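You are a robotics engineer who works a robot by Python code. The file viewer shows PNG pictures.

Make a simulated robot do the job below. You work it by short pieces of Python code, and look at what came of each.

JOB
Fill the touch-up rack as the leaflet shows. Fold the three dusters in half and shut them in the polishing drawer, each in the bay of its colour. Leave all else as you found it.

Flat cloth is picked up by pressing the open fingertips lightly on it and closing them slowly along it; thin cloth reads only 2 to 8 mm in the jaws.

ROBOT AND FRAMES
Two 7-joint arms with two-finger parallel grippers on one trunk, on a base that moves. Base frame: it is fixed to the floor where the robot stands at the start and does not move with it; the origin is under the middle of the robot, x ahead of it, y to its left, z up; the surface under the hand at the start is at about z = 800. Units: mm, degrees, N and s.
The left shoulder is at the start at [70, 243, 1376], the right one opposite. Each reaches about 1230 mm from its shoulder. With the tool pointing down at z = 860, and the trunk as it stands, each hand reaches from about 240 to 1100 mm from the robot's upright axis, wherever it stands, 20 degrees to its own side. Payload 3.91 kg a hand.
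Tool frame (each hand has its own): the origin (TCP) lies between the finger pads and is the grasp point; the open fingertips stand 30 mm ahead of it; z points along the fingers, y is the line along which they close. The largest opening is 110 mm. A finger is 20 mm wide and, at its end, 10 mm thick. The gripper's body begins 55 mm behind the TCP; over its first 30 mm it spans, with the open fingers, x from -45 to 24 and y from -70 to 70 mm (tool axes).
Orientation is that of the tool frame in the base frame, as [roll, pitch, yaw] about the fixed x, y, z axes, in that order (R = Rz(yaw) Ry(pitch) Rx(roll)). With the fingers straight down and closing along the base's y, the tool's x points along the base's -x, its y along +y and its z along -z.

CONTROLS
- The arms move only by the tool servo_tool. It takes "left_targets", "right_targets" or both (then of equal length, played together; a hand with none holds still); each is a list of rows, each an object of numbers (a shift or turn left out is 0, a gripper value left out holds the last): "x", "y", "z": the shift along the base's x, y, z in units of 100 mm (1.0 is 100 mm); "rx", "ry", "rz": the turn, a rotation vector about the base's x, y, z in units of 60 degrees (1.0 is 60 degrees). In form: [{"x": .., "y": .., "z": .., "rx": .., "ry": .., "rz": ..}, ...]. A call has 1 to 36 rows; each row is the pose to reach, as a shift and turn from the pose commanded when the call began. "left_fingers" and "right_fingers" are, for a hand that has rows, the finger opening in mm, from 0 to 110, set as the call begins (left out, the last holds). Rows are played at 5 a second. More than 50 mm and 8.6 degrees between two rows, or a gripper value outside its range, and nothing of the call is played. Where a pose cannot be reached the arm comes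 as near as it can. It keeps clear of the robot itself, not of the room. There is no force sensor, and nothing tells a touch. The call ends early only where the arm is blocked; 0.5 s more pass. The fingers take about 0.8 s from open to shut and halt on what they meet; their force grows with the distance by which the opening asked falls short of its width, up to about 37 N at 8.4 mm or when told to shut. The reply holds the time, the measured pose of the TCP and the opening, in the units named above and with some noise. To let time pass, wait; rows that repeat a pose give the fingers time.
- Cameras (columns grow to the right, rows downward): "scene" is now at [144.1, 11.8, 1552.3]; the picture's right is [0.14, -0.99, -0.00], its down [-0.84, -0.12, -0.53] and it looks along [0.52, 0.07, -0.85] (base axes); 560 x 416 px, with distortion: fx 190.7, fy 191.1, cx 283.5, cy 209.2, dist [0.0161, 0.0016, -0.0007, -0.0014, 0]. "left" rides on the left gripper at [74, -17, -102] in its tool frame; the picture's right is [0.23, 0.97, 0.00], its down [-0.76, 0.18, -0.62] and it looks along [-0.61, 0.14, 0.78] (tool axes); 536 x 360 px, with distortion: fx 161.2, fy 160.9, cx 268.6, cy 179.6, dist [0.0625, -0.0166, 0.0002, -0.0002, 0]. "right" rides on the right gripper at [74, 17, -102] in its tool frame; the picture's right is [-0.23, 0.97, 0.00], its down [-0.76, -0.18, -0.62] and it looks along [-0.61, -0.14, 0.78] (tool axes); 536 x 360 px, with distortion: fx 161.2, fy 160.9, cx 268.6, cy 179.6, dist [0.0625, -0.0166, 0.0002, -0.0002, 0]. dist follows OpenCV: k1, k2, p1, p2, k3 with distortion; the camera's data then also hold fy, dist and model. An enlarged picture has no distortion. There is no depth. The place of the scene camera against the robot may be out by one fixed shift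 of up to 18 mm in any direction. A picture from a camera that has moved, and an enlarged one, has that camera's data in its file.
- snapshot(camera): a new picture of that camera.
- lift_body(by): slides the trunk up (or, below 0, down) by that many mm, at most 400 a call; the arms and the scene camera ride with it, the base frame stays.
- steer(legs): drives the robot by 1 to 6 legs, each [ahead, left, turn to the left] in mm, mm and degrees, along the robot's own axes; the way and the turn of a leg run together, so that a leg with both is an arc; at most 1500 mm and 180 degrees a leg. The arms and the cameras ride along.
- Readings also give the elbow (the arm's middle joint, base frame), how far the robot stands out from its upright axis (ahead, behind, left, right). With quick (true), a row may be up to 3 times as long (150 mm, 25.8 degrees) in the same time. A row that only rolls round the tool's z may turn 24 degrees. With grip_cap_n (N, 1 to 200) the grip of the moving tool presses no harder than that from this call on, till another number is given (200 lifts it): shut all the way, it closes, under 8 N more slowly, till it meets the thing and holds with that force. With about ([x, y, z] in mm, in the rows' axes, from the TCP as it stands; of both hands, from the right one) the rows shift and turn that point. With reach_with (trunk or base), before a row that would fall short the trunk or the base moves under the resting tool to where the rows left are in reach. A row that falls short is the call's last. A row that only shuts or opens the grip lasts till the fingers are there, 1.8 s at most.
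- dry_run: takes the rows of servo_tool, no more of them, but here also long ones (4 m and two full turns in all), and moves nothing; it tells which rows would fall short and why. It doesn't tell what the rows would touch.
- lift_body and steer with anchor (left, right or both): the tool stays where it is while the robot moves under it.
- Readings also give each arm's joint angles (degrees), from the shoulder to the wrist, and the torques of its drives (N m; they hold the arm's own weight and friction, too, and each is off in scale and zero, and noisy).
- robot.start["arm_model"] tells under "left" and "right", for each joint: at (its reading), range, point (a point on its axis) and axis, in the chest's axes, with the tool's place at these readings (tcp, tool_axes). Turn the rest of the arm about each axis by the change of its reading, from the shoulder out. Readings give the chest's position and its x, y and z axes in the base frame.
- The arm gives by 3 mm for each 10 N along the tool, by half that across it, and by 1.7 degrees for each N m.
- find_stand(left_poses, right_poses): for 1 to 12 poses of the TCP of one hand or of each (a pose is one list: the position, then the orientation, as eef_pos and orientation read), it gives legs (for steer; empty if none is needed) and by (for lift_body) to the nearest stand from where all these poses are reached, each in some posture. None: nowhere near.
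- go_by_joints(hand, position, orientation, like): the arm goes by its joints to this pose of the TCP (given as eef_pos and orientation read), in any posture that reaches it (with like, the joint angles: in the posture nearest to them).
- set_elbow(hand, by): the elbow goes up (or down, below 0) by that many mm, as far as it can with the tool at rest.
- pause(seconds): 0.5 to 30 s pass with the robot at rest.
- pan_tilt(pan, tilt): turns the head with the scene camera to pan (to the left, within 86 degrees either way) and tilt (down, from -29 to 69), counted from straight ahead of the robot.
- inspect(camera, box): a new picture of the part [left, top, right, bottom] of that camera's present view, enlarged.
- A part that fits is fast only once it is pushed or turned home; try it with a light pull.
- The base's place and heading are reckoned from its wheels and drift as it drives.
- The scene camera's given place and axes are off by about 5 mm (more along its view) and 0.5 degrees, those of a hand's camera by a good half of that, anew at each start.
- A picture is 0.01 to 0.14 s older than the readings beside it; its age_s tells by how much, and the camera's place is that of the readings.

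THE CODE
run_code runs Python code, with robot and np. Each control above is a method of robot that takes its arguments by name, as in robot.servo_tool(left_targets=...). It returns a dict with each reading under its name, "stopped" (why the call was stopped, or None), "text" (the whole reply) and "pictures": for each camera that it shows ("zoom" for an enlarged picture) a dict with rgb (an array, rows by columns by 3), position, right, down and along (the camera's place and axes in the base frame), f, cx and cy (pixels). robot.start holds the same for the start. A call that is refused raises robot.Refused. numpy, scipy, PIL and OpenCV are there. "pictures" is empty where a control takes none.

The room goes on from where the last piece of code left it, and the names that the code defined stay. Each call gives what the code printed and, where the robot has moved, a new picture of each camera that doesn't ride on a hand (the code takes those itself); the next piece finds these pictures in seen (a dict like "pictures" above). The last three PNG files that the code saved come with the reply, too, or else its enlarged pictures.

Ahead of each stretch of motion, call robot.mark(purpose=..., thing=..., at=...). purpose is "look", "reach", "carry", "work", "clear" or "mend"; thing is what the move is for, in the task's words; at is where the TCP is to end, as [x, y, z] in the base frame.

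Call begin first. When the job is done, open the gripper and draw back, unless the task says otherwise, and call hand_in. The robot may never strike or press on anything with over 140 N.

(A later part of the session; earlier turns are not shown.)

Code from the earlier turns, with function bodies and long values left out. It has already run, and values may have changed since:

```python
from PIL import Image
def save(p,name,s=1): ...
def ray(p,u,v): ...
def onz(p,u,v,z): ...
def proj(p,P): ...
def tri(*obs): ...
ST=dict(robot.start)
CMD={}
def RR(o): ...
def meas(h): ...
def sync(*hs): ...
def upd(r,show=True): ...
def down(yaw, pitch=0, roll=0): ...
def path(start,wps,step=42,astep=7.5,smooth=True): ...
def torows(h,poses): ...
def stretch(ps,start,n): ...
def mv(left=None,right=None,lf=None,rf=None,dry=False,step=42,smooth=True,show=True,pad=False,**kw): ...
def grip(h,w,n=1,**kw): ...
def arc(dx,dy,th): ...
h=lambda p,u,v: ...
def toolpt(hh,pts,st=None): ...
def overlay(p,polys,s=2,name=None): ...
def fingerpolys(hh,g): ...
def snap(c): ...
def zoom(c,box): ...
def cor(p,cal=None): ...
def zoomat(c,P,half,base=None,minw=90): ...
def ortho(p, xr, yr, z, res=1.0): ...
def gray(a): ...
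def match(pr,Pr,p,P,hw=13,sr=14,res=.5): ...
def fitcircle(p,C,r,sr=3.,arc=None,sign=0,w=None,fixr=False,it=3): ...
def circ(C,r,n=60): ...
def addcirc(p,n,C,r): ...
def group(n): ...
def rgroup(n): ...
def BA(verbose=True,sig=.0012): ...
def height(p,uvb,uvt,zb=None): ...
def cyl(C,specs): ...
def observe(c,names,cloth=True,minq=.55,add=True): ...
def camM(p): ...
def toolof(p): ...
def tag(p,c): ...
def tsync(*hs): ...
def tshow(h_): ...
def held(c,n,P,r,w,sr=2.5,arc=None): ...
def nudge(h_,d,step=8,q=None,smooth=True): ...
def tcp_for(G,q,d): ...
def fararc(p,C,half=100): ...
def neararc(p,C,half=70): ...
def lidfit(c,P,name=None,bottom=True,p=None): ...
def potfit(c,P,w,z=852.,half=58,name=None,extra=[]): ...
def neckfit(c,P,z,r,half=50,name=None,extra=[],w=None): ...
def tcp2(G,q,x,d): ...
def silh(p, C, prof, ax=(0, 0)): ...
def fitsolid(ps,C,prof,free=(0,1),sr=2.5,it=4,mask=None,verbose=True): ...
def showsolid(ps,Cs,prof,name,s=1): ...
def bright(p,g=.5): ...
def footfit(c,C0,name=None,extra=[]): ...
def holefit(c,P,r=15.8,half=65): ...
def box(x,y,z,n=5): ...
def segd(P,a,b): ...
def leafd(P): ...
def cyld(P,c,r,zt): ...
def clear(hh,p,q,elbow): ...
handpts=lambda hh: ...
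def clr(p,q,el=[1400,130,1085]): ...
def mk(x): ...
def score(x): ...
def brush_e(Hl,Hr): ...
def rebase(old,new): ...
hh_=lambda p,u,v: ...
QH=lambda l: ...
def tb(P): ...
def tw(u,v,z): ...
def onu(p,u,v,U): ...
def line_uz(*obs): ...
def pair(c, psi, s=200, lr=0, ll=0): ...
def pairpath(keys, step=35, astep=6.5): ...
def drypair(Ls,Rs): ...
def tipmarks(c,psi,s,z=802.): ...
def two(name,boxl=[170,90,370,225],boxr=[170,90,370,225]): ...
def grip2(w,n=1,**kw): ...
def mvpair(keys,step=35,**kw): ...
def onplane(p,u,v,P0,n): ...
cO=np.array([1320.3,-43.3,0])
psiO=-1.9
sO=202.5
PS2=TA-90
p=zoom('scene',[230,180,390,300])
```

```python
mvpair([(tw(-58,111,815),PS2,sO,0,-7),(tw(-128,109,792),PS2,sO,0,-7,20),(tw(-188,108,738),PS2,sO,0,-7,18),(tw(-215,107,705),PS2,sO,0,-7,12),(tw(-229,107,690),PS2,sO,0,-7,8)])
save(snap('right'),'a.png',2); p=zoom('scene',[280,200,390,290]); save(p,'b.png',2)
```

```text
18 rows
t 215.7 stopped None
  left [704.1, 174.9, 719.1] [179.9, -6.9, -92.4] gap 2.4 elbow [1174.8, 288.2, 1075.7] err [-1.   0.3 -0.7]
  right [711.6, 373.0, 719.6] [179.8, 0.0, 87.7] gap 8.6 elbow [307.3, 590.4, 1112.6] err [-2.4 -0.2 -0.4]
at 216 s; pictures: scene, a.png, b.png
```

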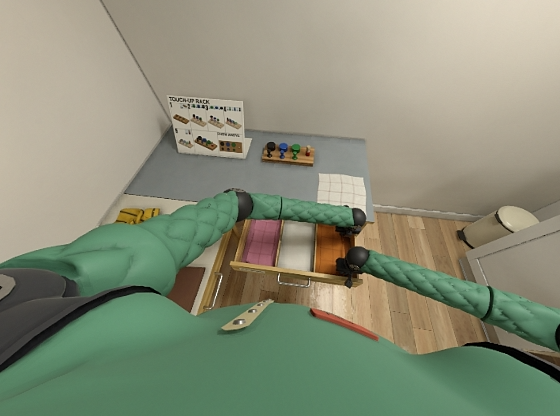

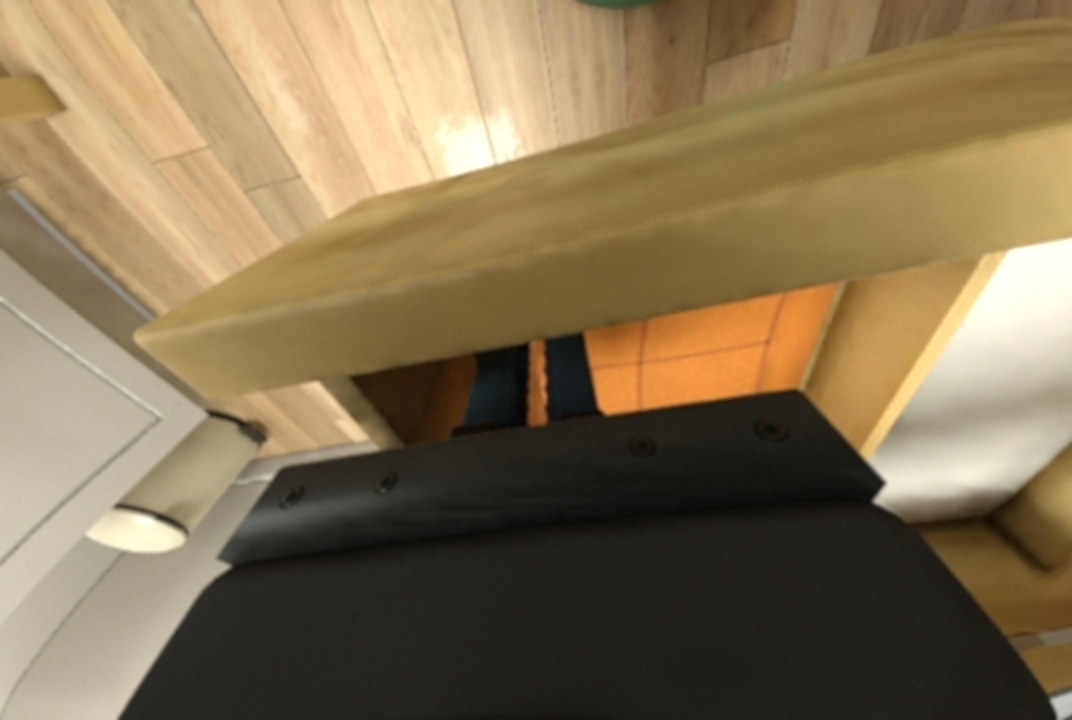

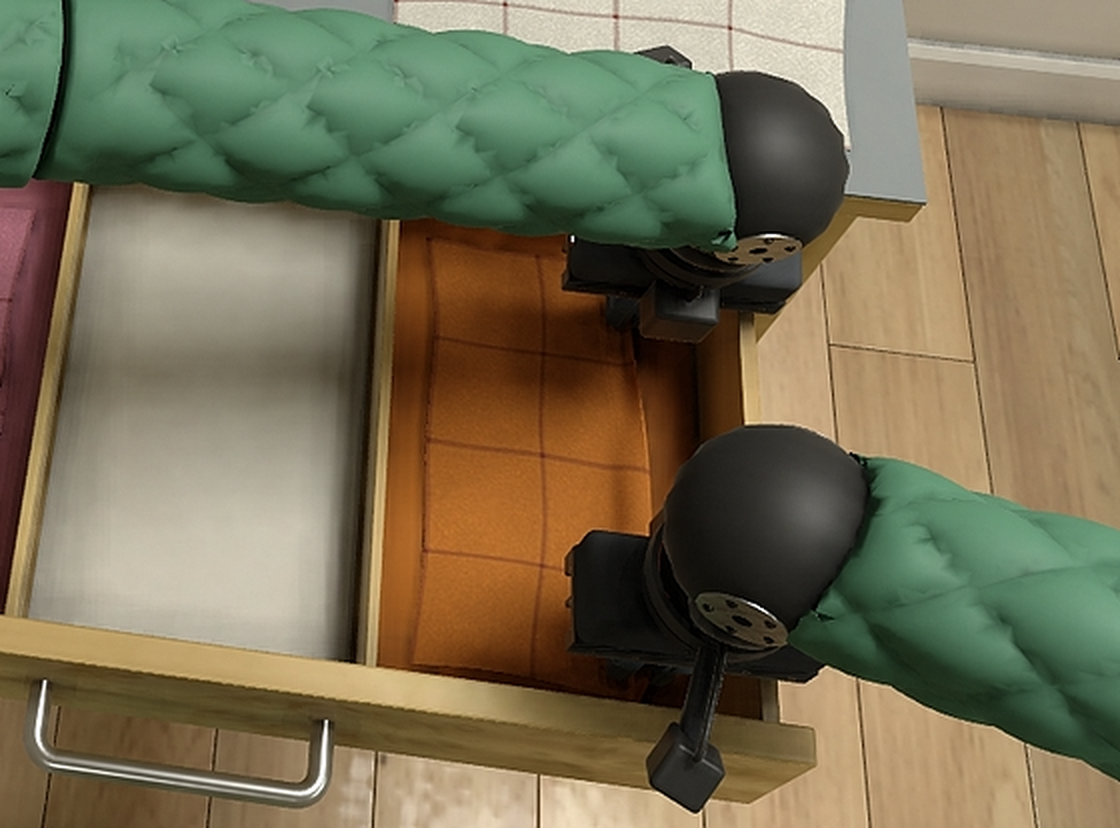

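```python
robot.mark(purpose='clear',thing='orange duster',at=list(pair(tw(-229,110,830),PS2,sO,0,-7)[0][0]))
grip2(29,grip_cap_n=200)
mvpair([(tw(-229,107,690),PS2,sO,0,-7),(tw(-230,107,720),PS2,sO,0,-7,12),(tw(-229,110,830),PS2,sO,0,-7,35)],show=False)
save(zoom('right',[200,50,420,200]),'a.png',2); save(zoom('scene',[280,200,390,290]),'b.png',2)
cW=np.array([721.5,-14.5,0]); psiW=-3.05; sW=201.3
k1=[(tw(-229,110,830),PS2,sO,0,-7),(tw(-222,50,885),PS2+25,sO,0,-4),(cW+[0,30,880],psiW-10,sW,0,0),(cW+[0,0,835],psiW,sW,0,0,22)]
k2=[(cW+[0,0,835],psiW,sW,0,0),(cW+[0,0,945],psiW,sW,0,0),(tw(-120,112,940),PS2,sW,0,-7),(tw(-120,111,822),PS2,sW,0,-7),(tw(50,106,690),PS2,sW,0,-7)]
L1,R1=pairpath(k1); L2,R2=pairpath(k2); drypair(L1+L2,R1+R2); print(len(L1))
```

```text
grip 29 -> 29.2 28.9 None 216.2
9 rows
50 every row is in reach
19
at 218 s; pictures: scene, a.png, b.png
```

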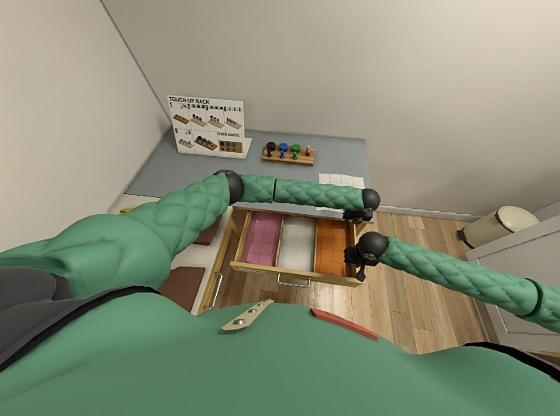

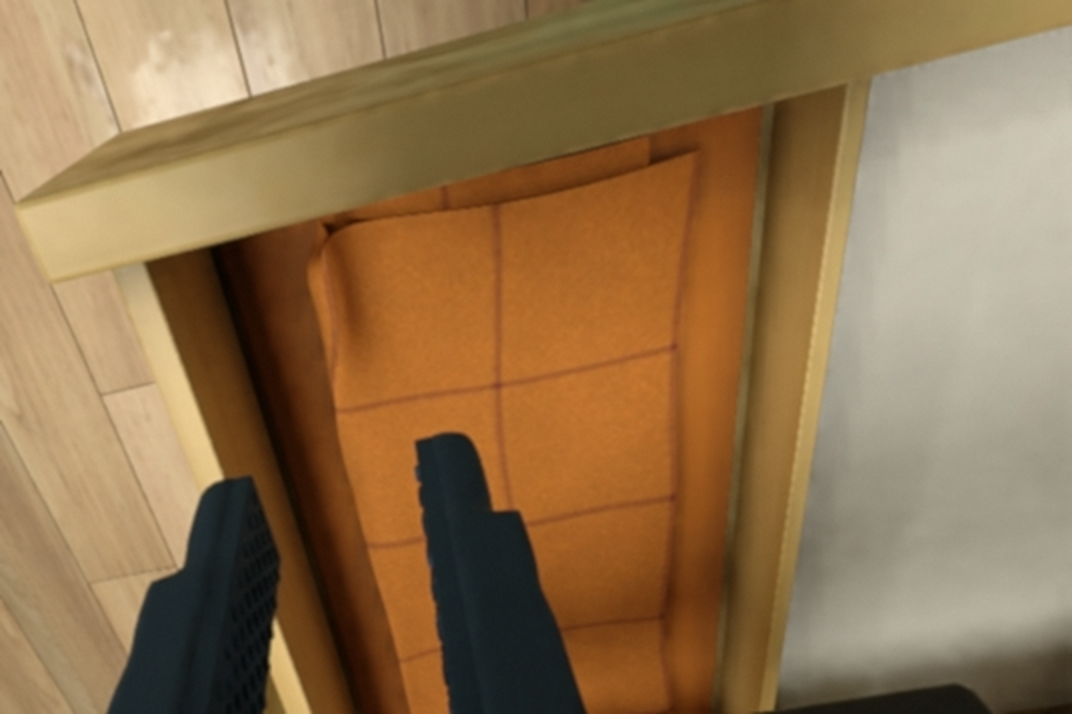

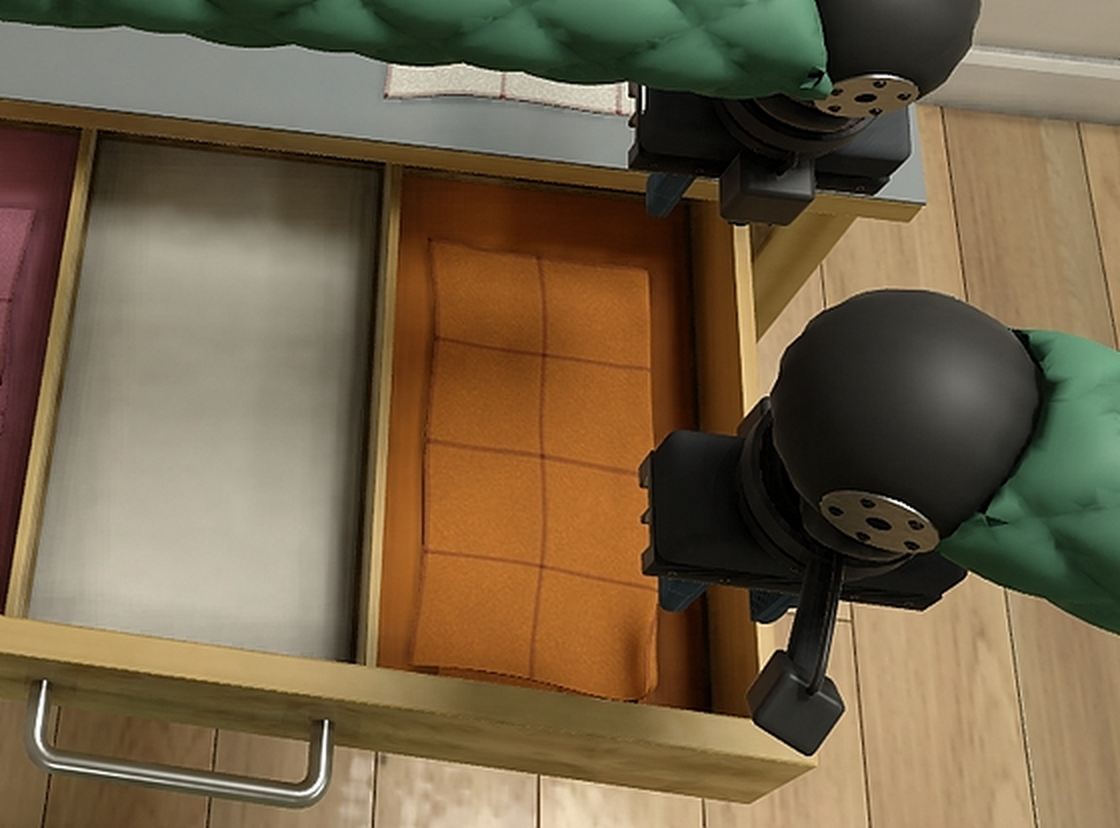

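```python
robot.mark(purpose='reach',thing='white duster',at=list(pair(cW+[0,0,801],psiW,sW)[1][0]))
mvpair(k1,lf=50,rf=50); tshow('left'); tshow('right')
bl=snap('left');br=snap('right')
W=Image.new('RGB',(1072,360)); W.paste(overlay(cor(bl),tipmarks(cW,psiW,sW),1),(0,0)); W.paste(overlay(cor(br),tipmarks(cW,psiW,sW),1),(536,0)); W.save('a.png')
```

```text
19 rows
t 223.3 stopped None
  left [820.0, -19.7, 864.7] [179.9, 0.1, -3.1] gap 50.2 elbow [1244.2, 267.0, 1097.6] err [-2.   0.2 -0.3]
  right [619.4, -8.4, 866.3] [179.7, 0.3, 177.1] gap 49.7 elbow [345.1, 392.7, 1208.9] err [-1.6  0.7  1.3]
 true left [820.11 -18.28 865.03] off [-1.9   1.57  0.03] [-0.04 -0.06 -0.03]
 true right [619.51  -7.08 866.14] off [-1.49  2.06  1.14] [ 0.27 -0.11  0.03]
at 223 s; pictures: scene, a.png
```

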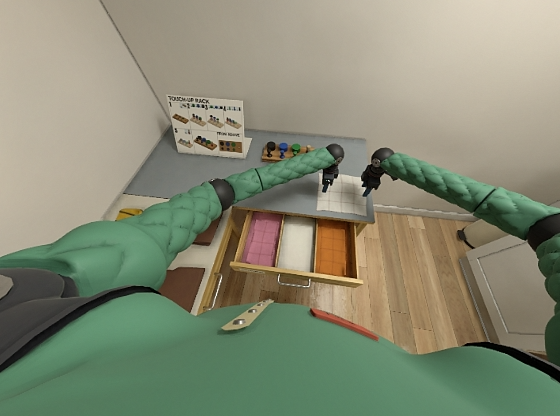

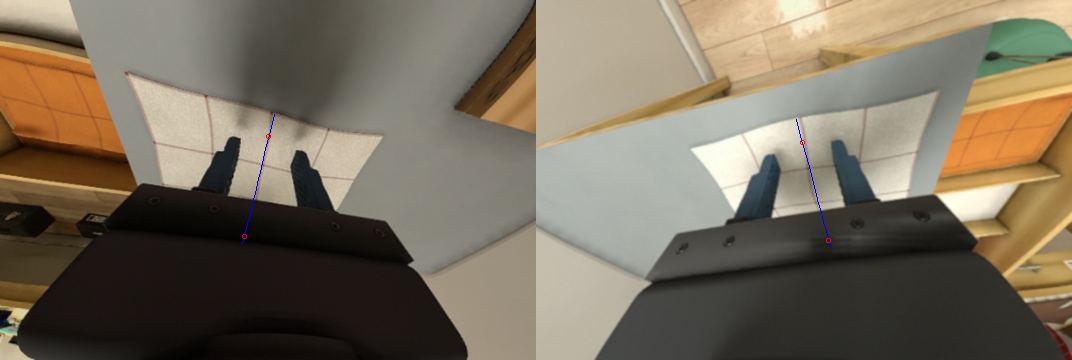

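```python
tq=(ST['left_joint torques'],ST['right_joint torques'])
l1,r1=pair(cW+[1,0,808],psiW,sW); l0,r0=pair(cW+[1,0,799.6],psiW,sW)
mv(left=[l1+(14,),l0+(4,)],right=[r1+(14,),r0+(4,)],show=False); tl=tshow('left')[0]; tr=tshow('right')[0]
print(np.array(ST['left_joint torques'])-tq[0],np.array(ST['right_joint torques'])-tq[1])
assert max(tl[2],tr[2])<834
robot.mark(purpose='work',thing='white duster (pinch its middle line)',at=list(r0[0]))
grip2(0,grip_cap_n=7); two('a.png')
g=(ST['left_finger_gap'],ST['right_finger_gap'])
if min(g)>1.5 and max(g)<8:
    robot.mark(purpose='work',thing='white duster (fold in half)',at=list(pair(cW+[1,0,945],psiW,sW)[1][0]))
    mvpair([(cW+[1,0,799.6],psiW,sW,0,0),(cW+[1,0,815],psiW,sW,0,0,8),(cW+[1,0,945],psiW,sW,0,0,24)],grip_cap_n=20,lf=0,rf=0)
    two('c.png',[130,60,400,240],[130,60,400,240])
p=zoom('scene',[300,145,400,220]); save(p,'b.png',2)
```

```text
true left [822.52 -20.13 832.17] off [-0.49 -0.28  2.57] [-0.23 -0.06 -0.03]
 true right [619.71  -9.16 831.31] off [-2.28 -0.01  1.71] [ 0.24 -0.16  0.09]
[-6.5  0.2 -3.3 -1.6  0.5 -0.1  0. ] [-2.5 -0.7 -2.  -0.7  0.1  0.1 -0.1]
grip 0 -> 5.0 2.0 None 228.9
10 rows
t 231.4 stopped None
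  left [820.7, -20.3, 975.2] [-180.0, 0.2, -3.2] gap 3.2 elbow [1257.7, 241.8, 1129.4] err [-2.3 -0.4  0.2]
  right [619.9, -8.7, 974.7] [-179.9, 0.3, 177.1] gap 2.4 elbow [318.0, 392.9, 1248.9] err [-2.1  0.4 -0.3]
at 232 s; pictures: scene, a.png, c.png, b.png
```

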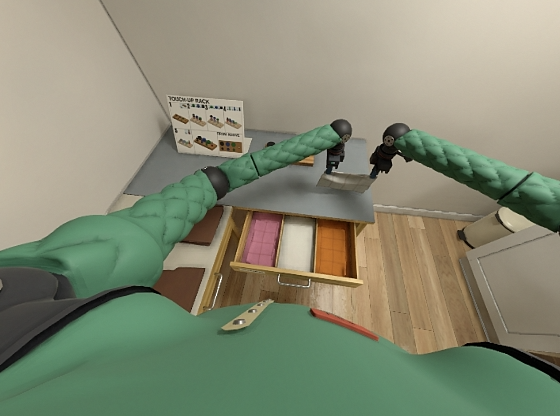

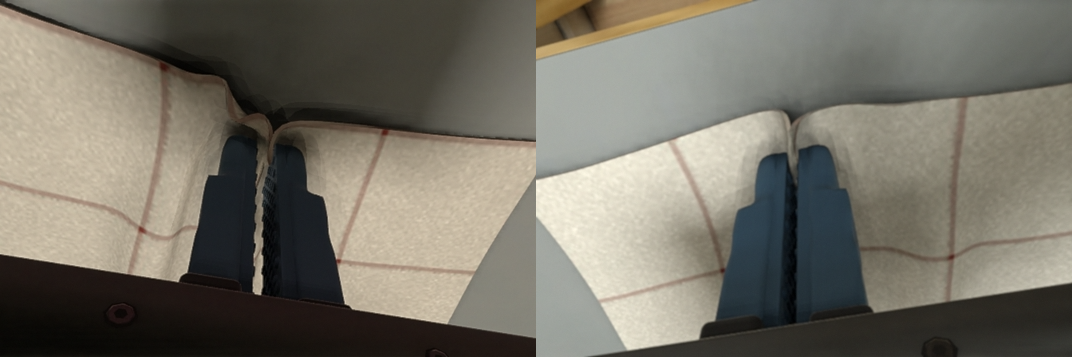

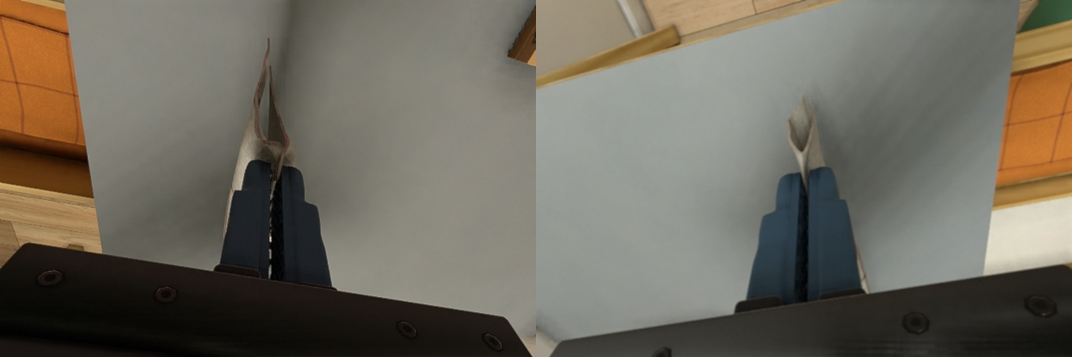

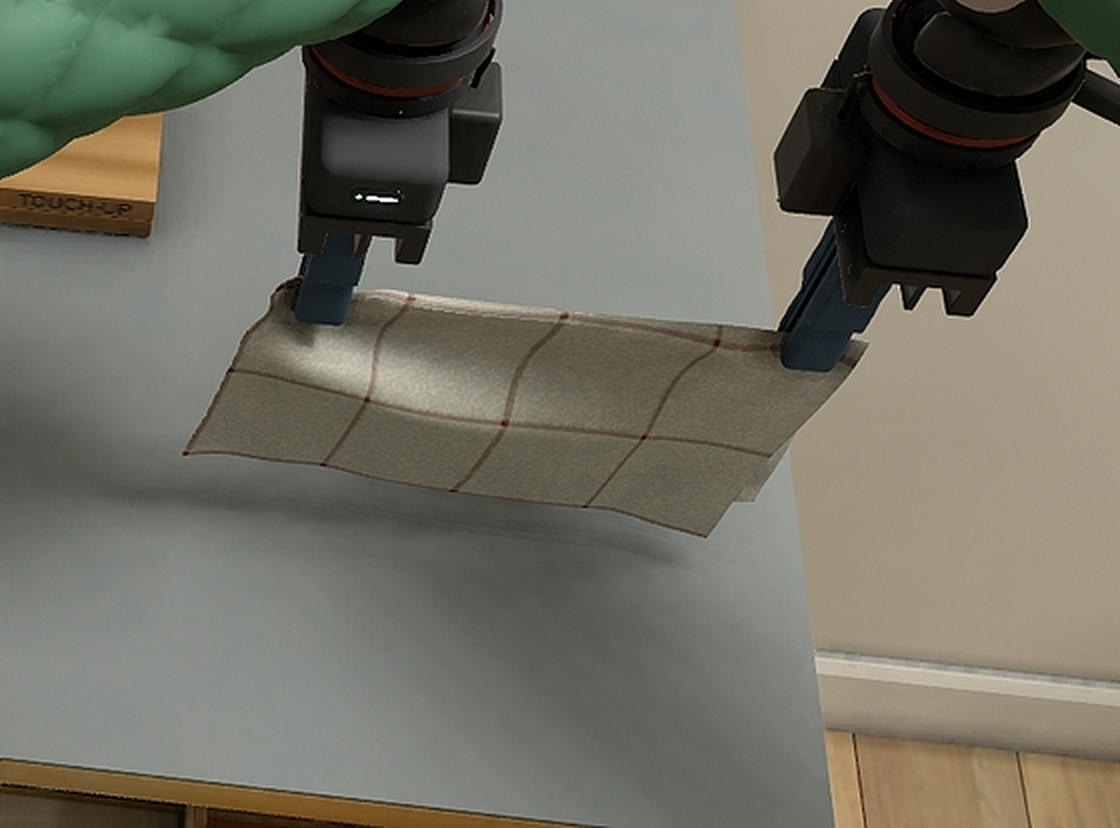

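```python
e_=np.array([np.cos(np.radians(psiW)),np.sin(np.radians(psiW)),0]); n_=np.array([-e_[1],e_[0],0])
a=zoom('left',[220,60,330,170]); b=zoom('right',[215,85,325,180]); save(a,'a.png',2); save(b,'b.png',2)
for uv in((185,454),(453,491),(707,537),(752,501),(866,343),(564,316),(280,290)):
    X=onplane(p,*uv,cW,n_); print(uv,round((X-cW)@e_),round(X[2]))
```

```text
(185, 454) 141 833
(453, 491) 15 827
(707, 537) -107 813
(752, 501) -117 843
(866, 343) -124 952
(564, 316) -2 950
(280, 290) 117 949
at 232 s; pictures: a.png, b.png
```

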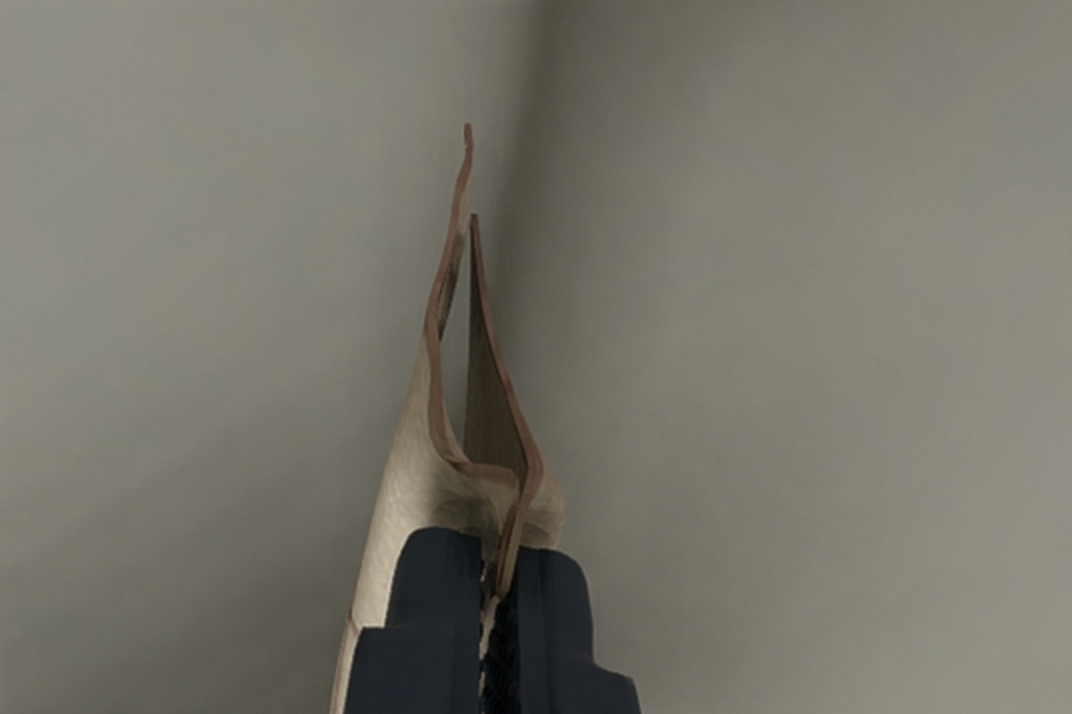

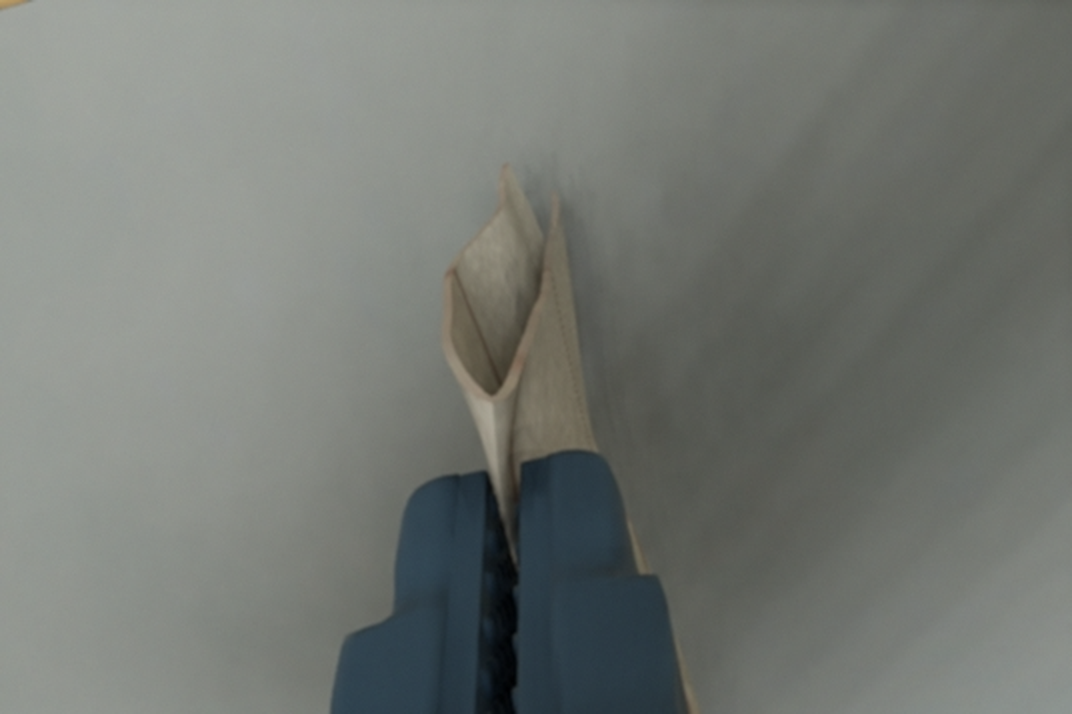

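```python
def loc(X): return np.array([(X-cW)@e_,(X-cW)@n_,X[2]])
for n,o in (('near left',(hh_(p,185,454),hh_(a,468,123))),('near right',(hh_(p,707,537),hh_(b,557,193))),('far right',(hh_(p,752,501),hh_(b,506,163)))):
    X,e=tri(*o); print(n,loc(X),e)
for z_ in(825,835,845): print('far left',loc(onz(cor(a),474/2,214/2,z_)))
```

```text
near left [143.9  15.1 851.5] [0.9, 0.9]
near right [-103.3    8.3  823. ] [0.8, 0.8]
far right [-116.5    1.5  844.4] [0.5, 0.5]
far left [125.1  10.2 825. ]
far left [127.1  10.5 835. ]
far left [129.   10.8 845. ]
at 232 s; pictures: none, as the robot has not moved
```

```python
robot.mark(purpose='carry',thing='white duster',at=list(pair(tw(50,107,690),PS2,sW,0,-7)[0][0]))
mvpair([(cW+[1,0,945],psiW,sW,0,0),(tw(-124,127,945),PS2,sW,0,-7,30),(tw(-124,126,862),PS2,sW,0,-7,22),(tw(-124,121,822),PS2,sW,0,-7,20)])
two('a.png',[130,60,400,240],[130,60,400,240]); p=zoom('scene',[230,180,390,300]); save(p,'b.png',2)
```

```text
24 rows
t 237.5 stopped None
  left [810.0, 185.6, 853.0] [179.8, -6.9, -92.6] gap 3.2 elbow [1307.6, 262.2, 1117.5] err [-0.7  1.1  1.2]
  right [818.2, 382.8, 852.9] [179.7, 0.0, 87.5] gap 2.4 elbow [342.8, 537.4, 1093.8] err [-1.3  0.9  0.9]
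at 238 s; pictures: scene, a.png, b.png
```

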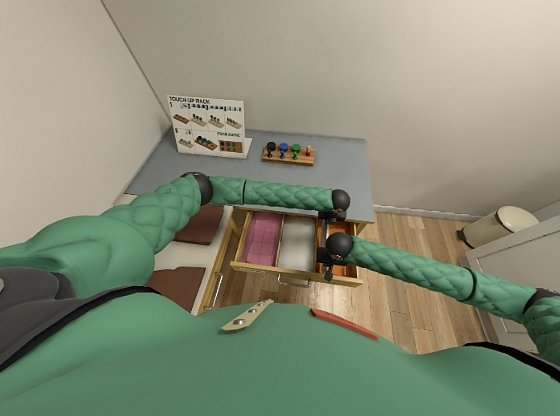

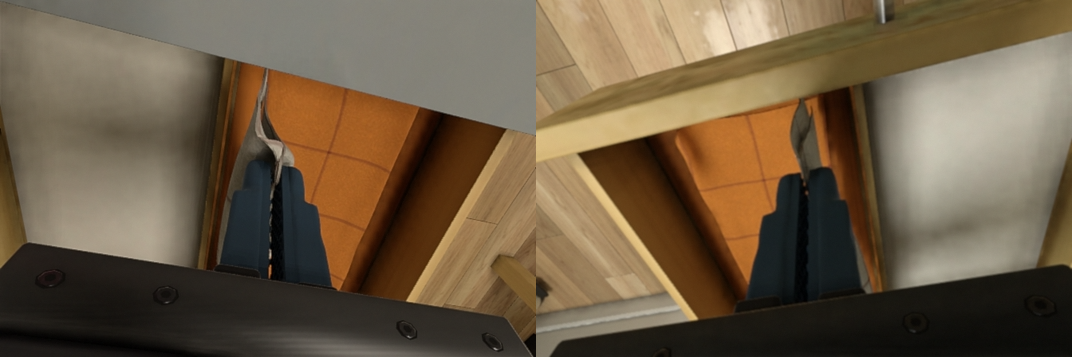

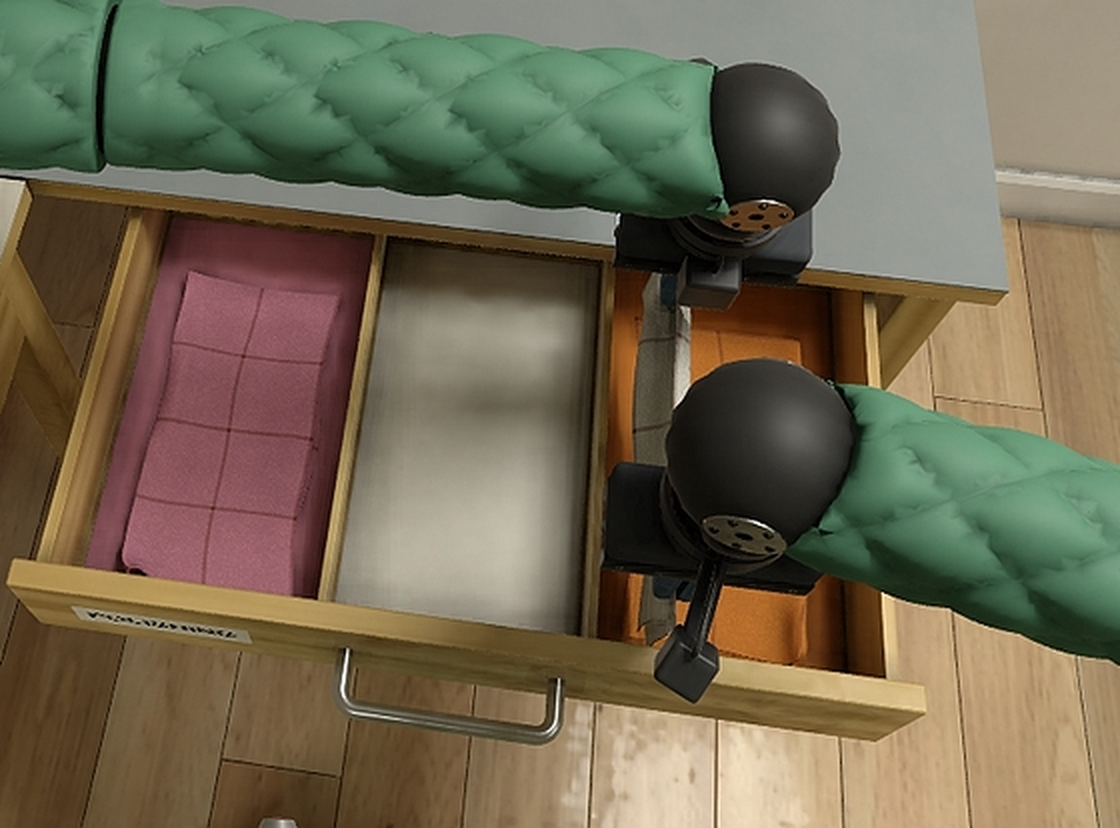

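```python
mvpair([(tw(-124,121,822),PS2,sW,0,-7),(tw(-95,118,813),PS2,sW,0,-7,16),(tw(-50,115,790),PS2,sW,0,-7,20),(tw(10,113,738),PS2,sW,0,-7,18),(tw(37,112,705),PS2,sW,0,-7,12),(tw(51,112,690),PS2,sW,0,-7,8)])
save(snap('right'),'a.png',2); p=zoom('scene',[250,200,350,280]); save(p,'b.png',2)
```

```text
19 rows
t 242.6 stopped None
  left [984.5, 168.5, 720.1] [179.7, -7.0, -92.6] gap 3.0 elbow [1433.5, 322.0, 1110.5] err [-0.6  0.8  0.3]
  right [990.9, 364.1, 721.3] [179.8, 0.1, 87.5] gap 2.4 elbow [513.6, 499.0, 990.7] err [-3.  -1.1  1.3]
at 243 s; pictures: scene, a.png, b.png
```

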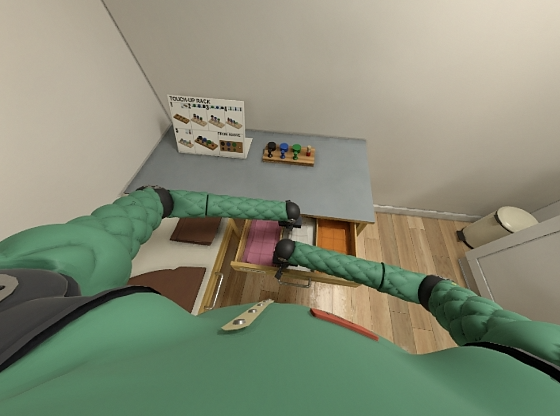

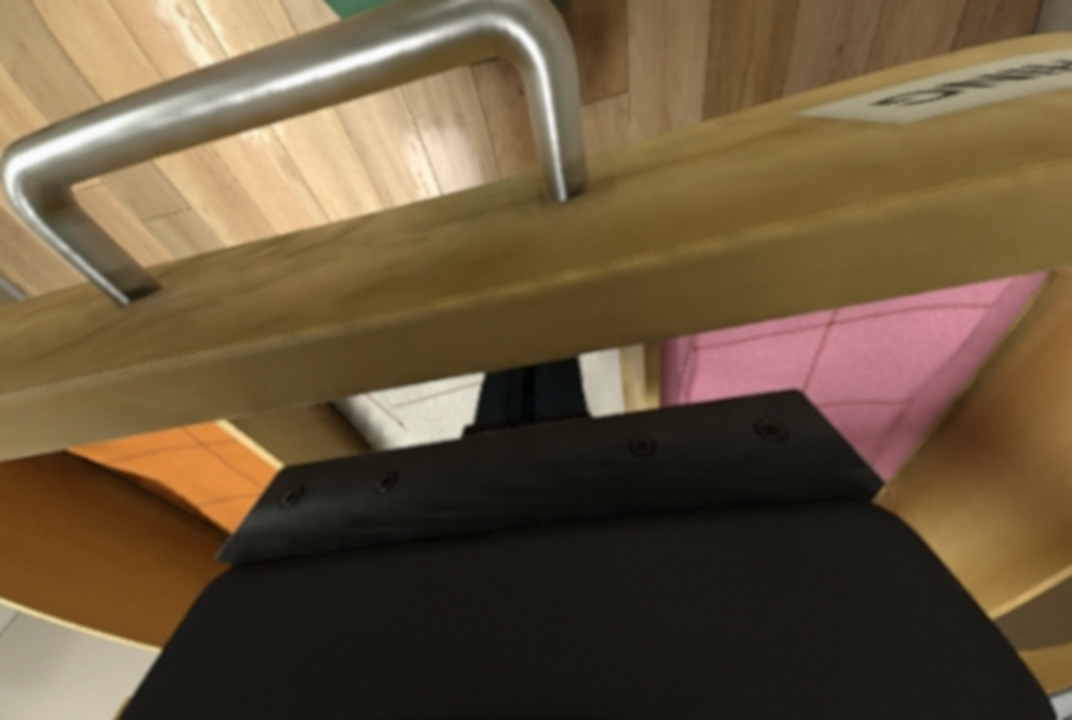

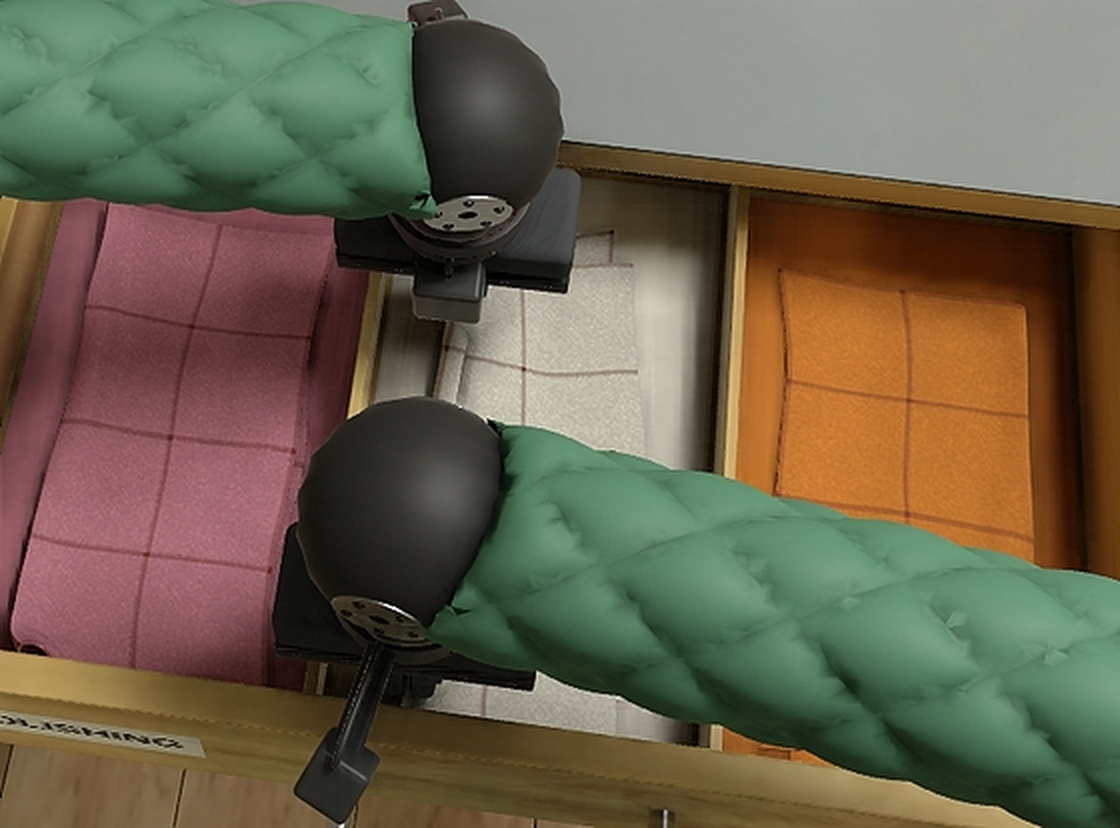

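```python
robot.mark(purpose='clear',thing='white duster',at=list(tw(0,300,880)))
grip2(29,grip_cap_n=200)
l_,r_=pair(tw(52,112,720),PS2,sW,0,-7); l2,r2=pair(tw(51,114,840),PS2,sW,0,-7)
wl_=[l_+(12,),l2+(35,),(tw(260,10,915),down(135,-3))]; wr=[r_+(12,),r2+(35,),(tw(-10,300,885),down(-60),16)]
mv(left=wl_,right=wr,dry=True,pad=True)
mv(left=wl_,right=wr,pad=True)
bl=snap('left');br=snap('right'); save(bl,'a.png',2); save(br,'c.png',2)
pw=zoom('scene',[235,200,365,290]); save(pw,'b.png',2)
```

```text
grip 29 -> 29.3 29.5 None 244.1
16 rows: every row is in reach
t 247.9 stopped None
  left [1191.2, 155.1, 914.4] [180.0, -2.8, -45.3] gap 29.3 elbow [1611.2, 402.1, 1224.7] err [-2.5  1.7 -0.6]
  right [935.5, 454.6, 885.5] [-179.9, 0.0, 120.1] gap 29.5 elbow [436.0, 465.4, 1053.3] err [-1.4 -0.5  0.5]
at 248 s; pictures: scene, a.png, c.png, b.png
```

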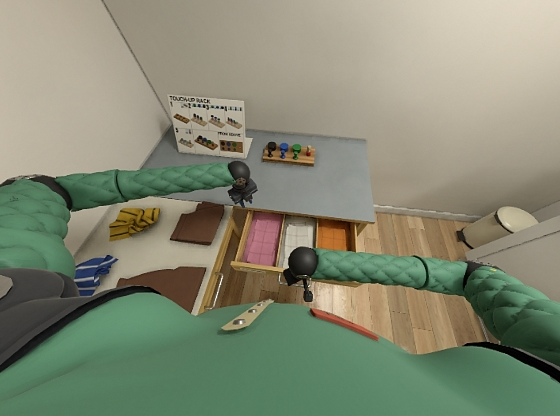

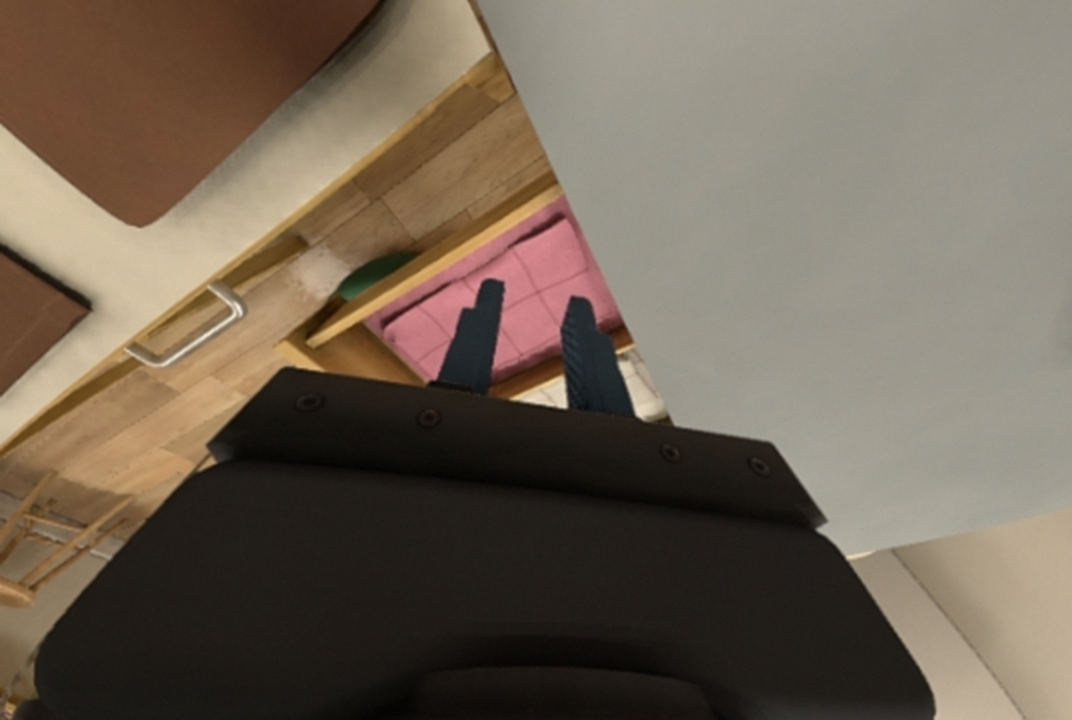

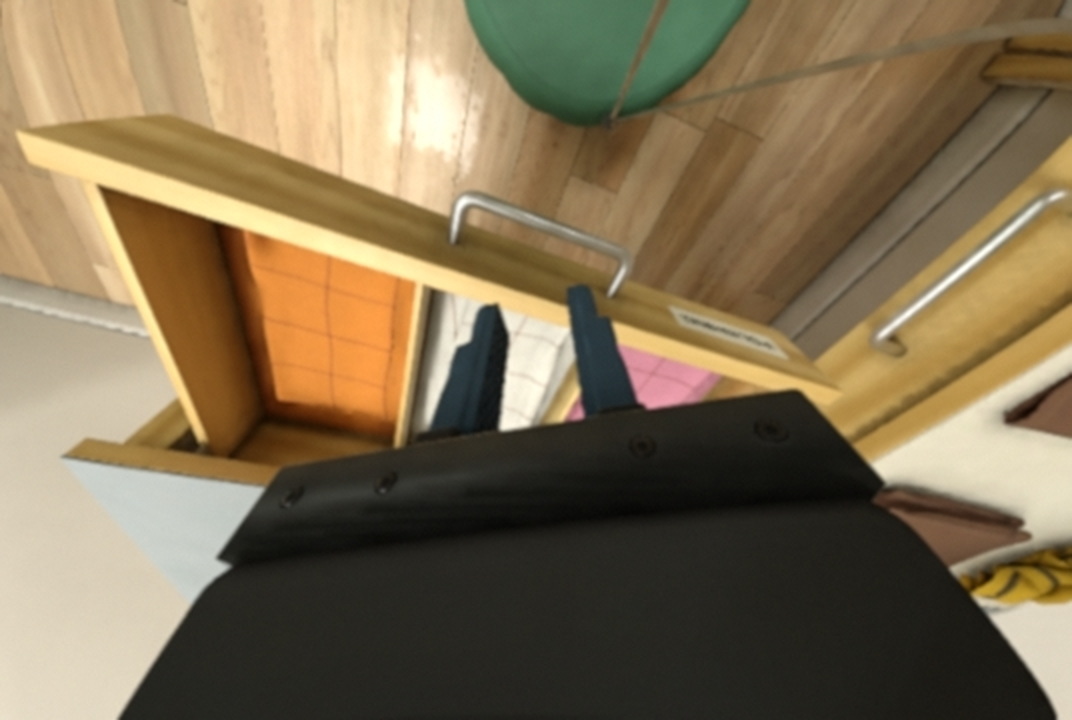

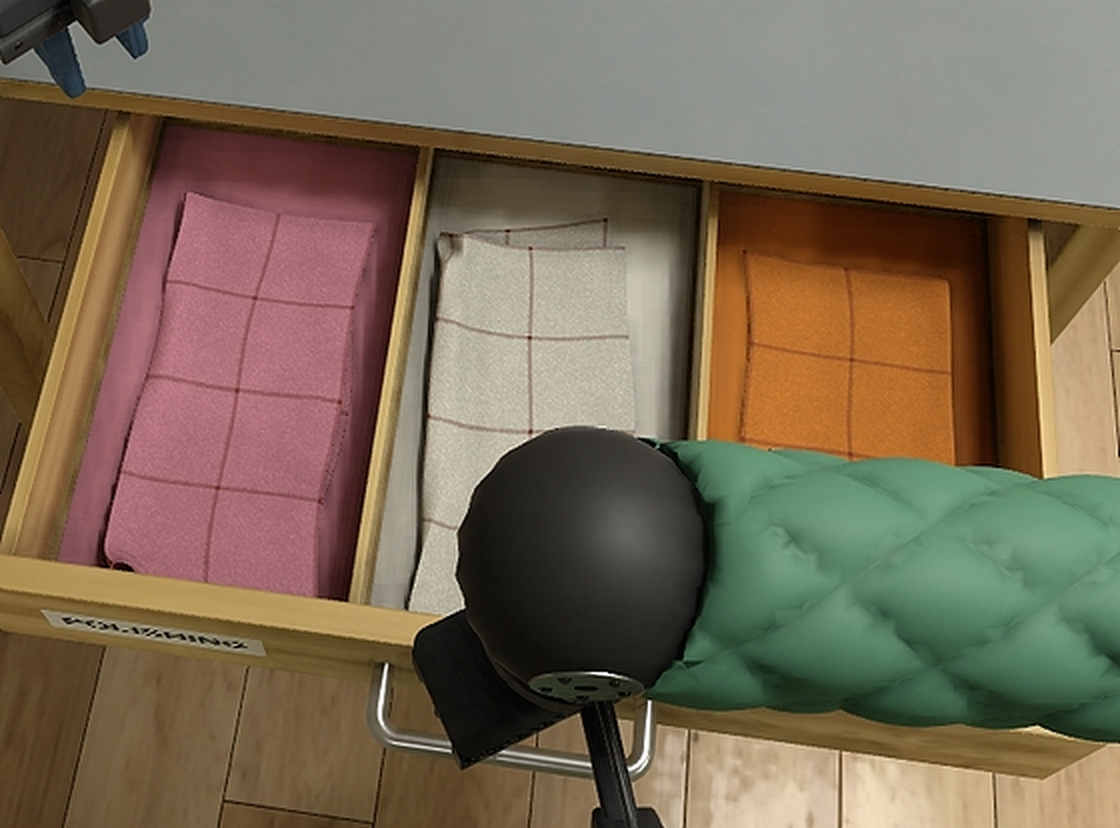

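```python
for n,uv,z_ in (('top far',(625,247),688),('bottom far',(607,219),685),('fold far',(441,233),690)): print(n,tb(onz(cor(pw),uv[0]/2,uv[1]/2,z_)))
zr=zoom('right',[200,135,310,225]); zr2=dict(zr); zr2['rgb']=255*(zr['rgb']/255.)**2.0; save(zr2,'a.png',2)
pc=dict(p); pc['rgb']=np.clip((p['rgb'].astype(float)-60)*1.6,0,255); Image.fromarray(pc['rgb'].astype('uint8')).resize((1680,1242),Image.LANCZOS).crop((560,900,1160,1200)).resize((1200,600)).save('b.png')
```

```text
top far [-41.4 -18.9 688. ]
bottom far [-28.7 -39.1 685. ]
fold far [ 75.4 -12.3 690. ]
at 248 s; pictures: a.png, b.png
```

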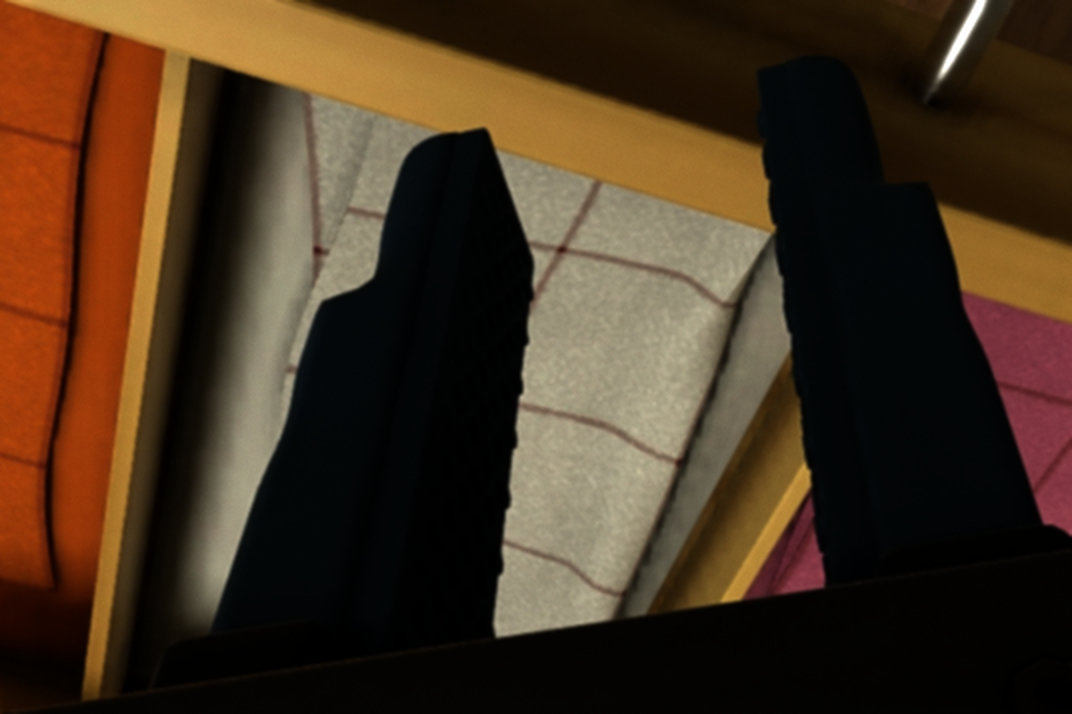

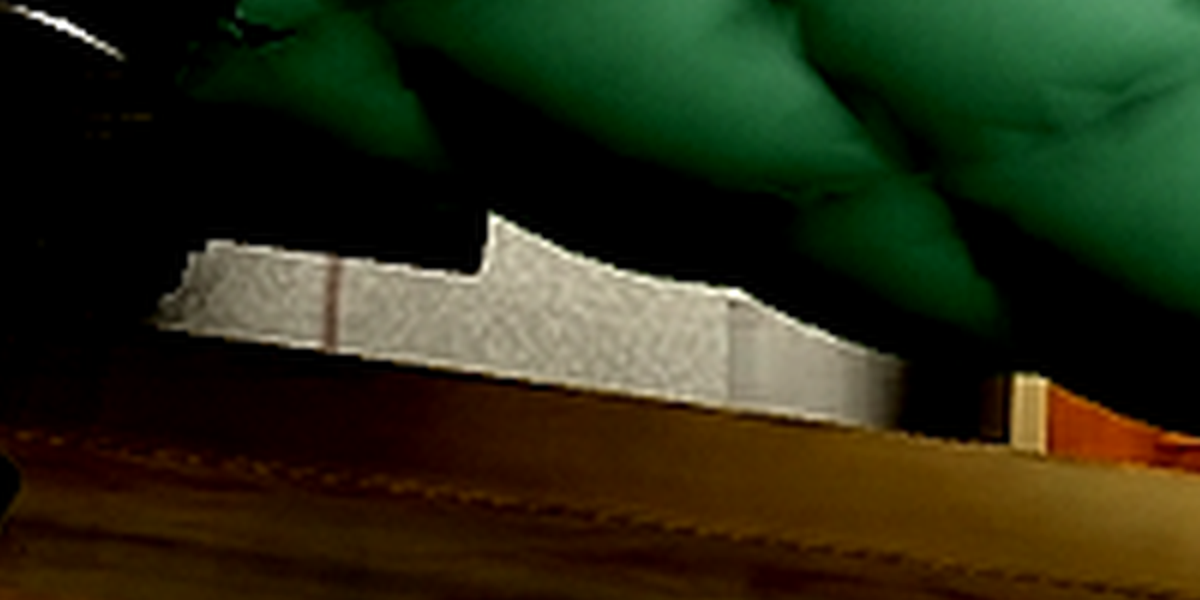

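```python
print(CMD)
p=snap('scene'); save(p,'sc.png',2)
z=zoomat('scene',tw(0,90,690),90)
save(z,'z.png',1)
```

```text
{'left': (array([1193.7,  153.4,  915. ]), Rotation.from_matrix(array([[ 0.7, -0.7,  0. ],
                            [-0.7, -0.7, -0. ],
                            [ 0.1,  0. , -1. ]]))), 'right': (array([936.9, 455.1, 885. ]), Rotation.from_matrix(array([[-0.5,  0.9,  0. ],
                            [ 0.9,  0.5,  0. ],
                            [ 0. ,  0. , -1. ]])))}
at 248 s; pictures: sc.png, z.png
```

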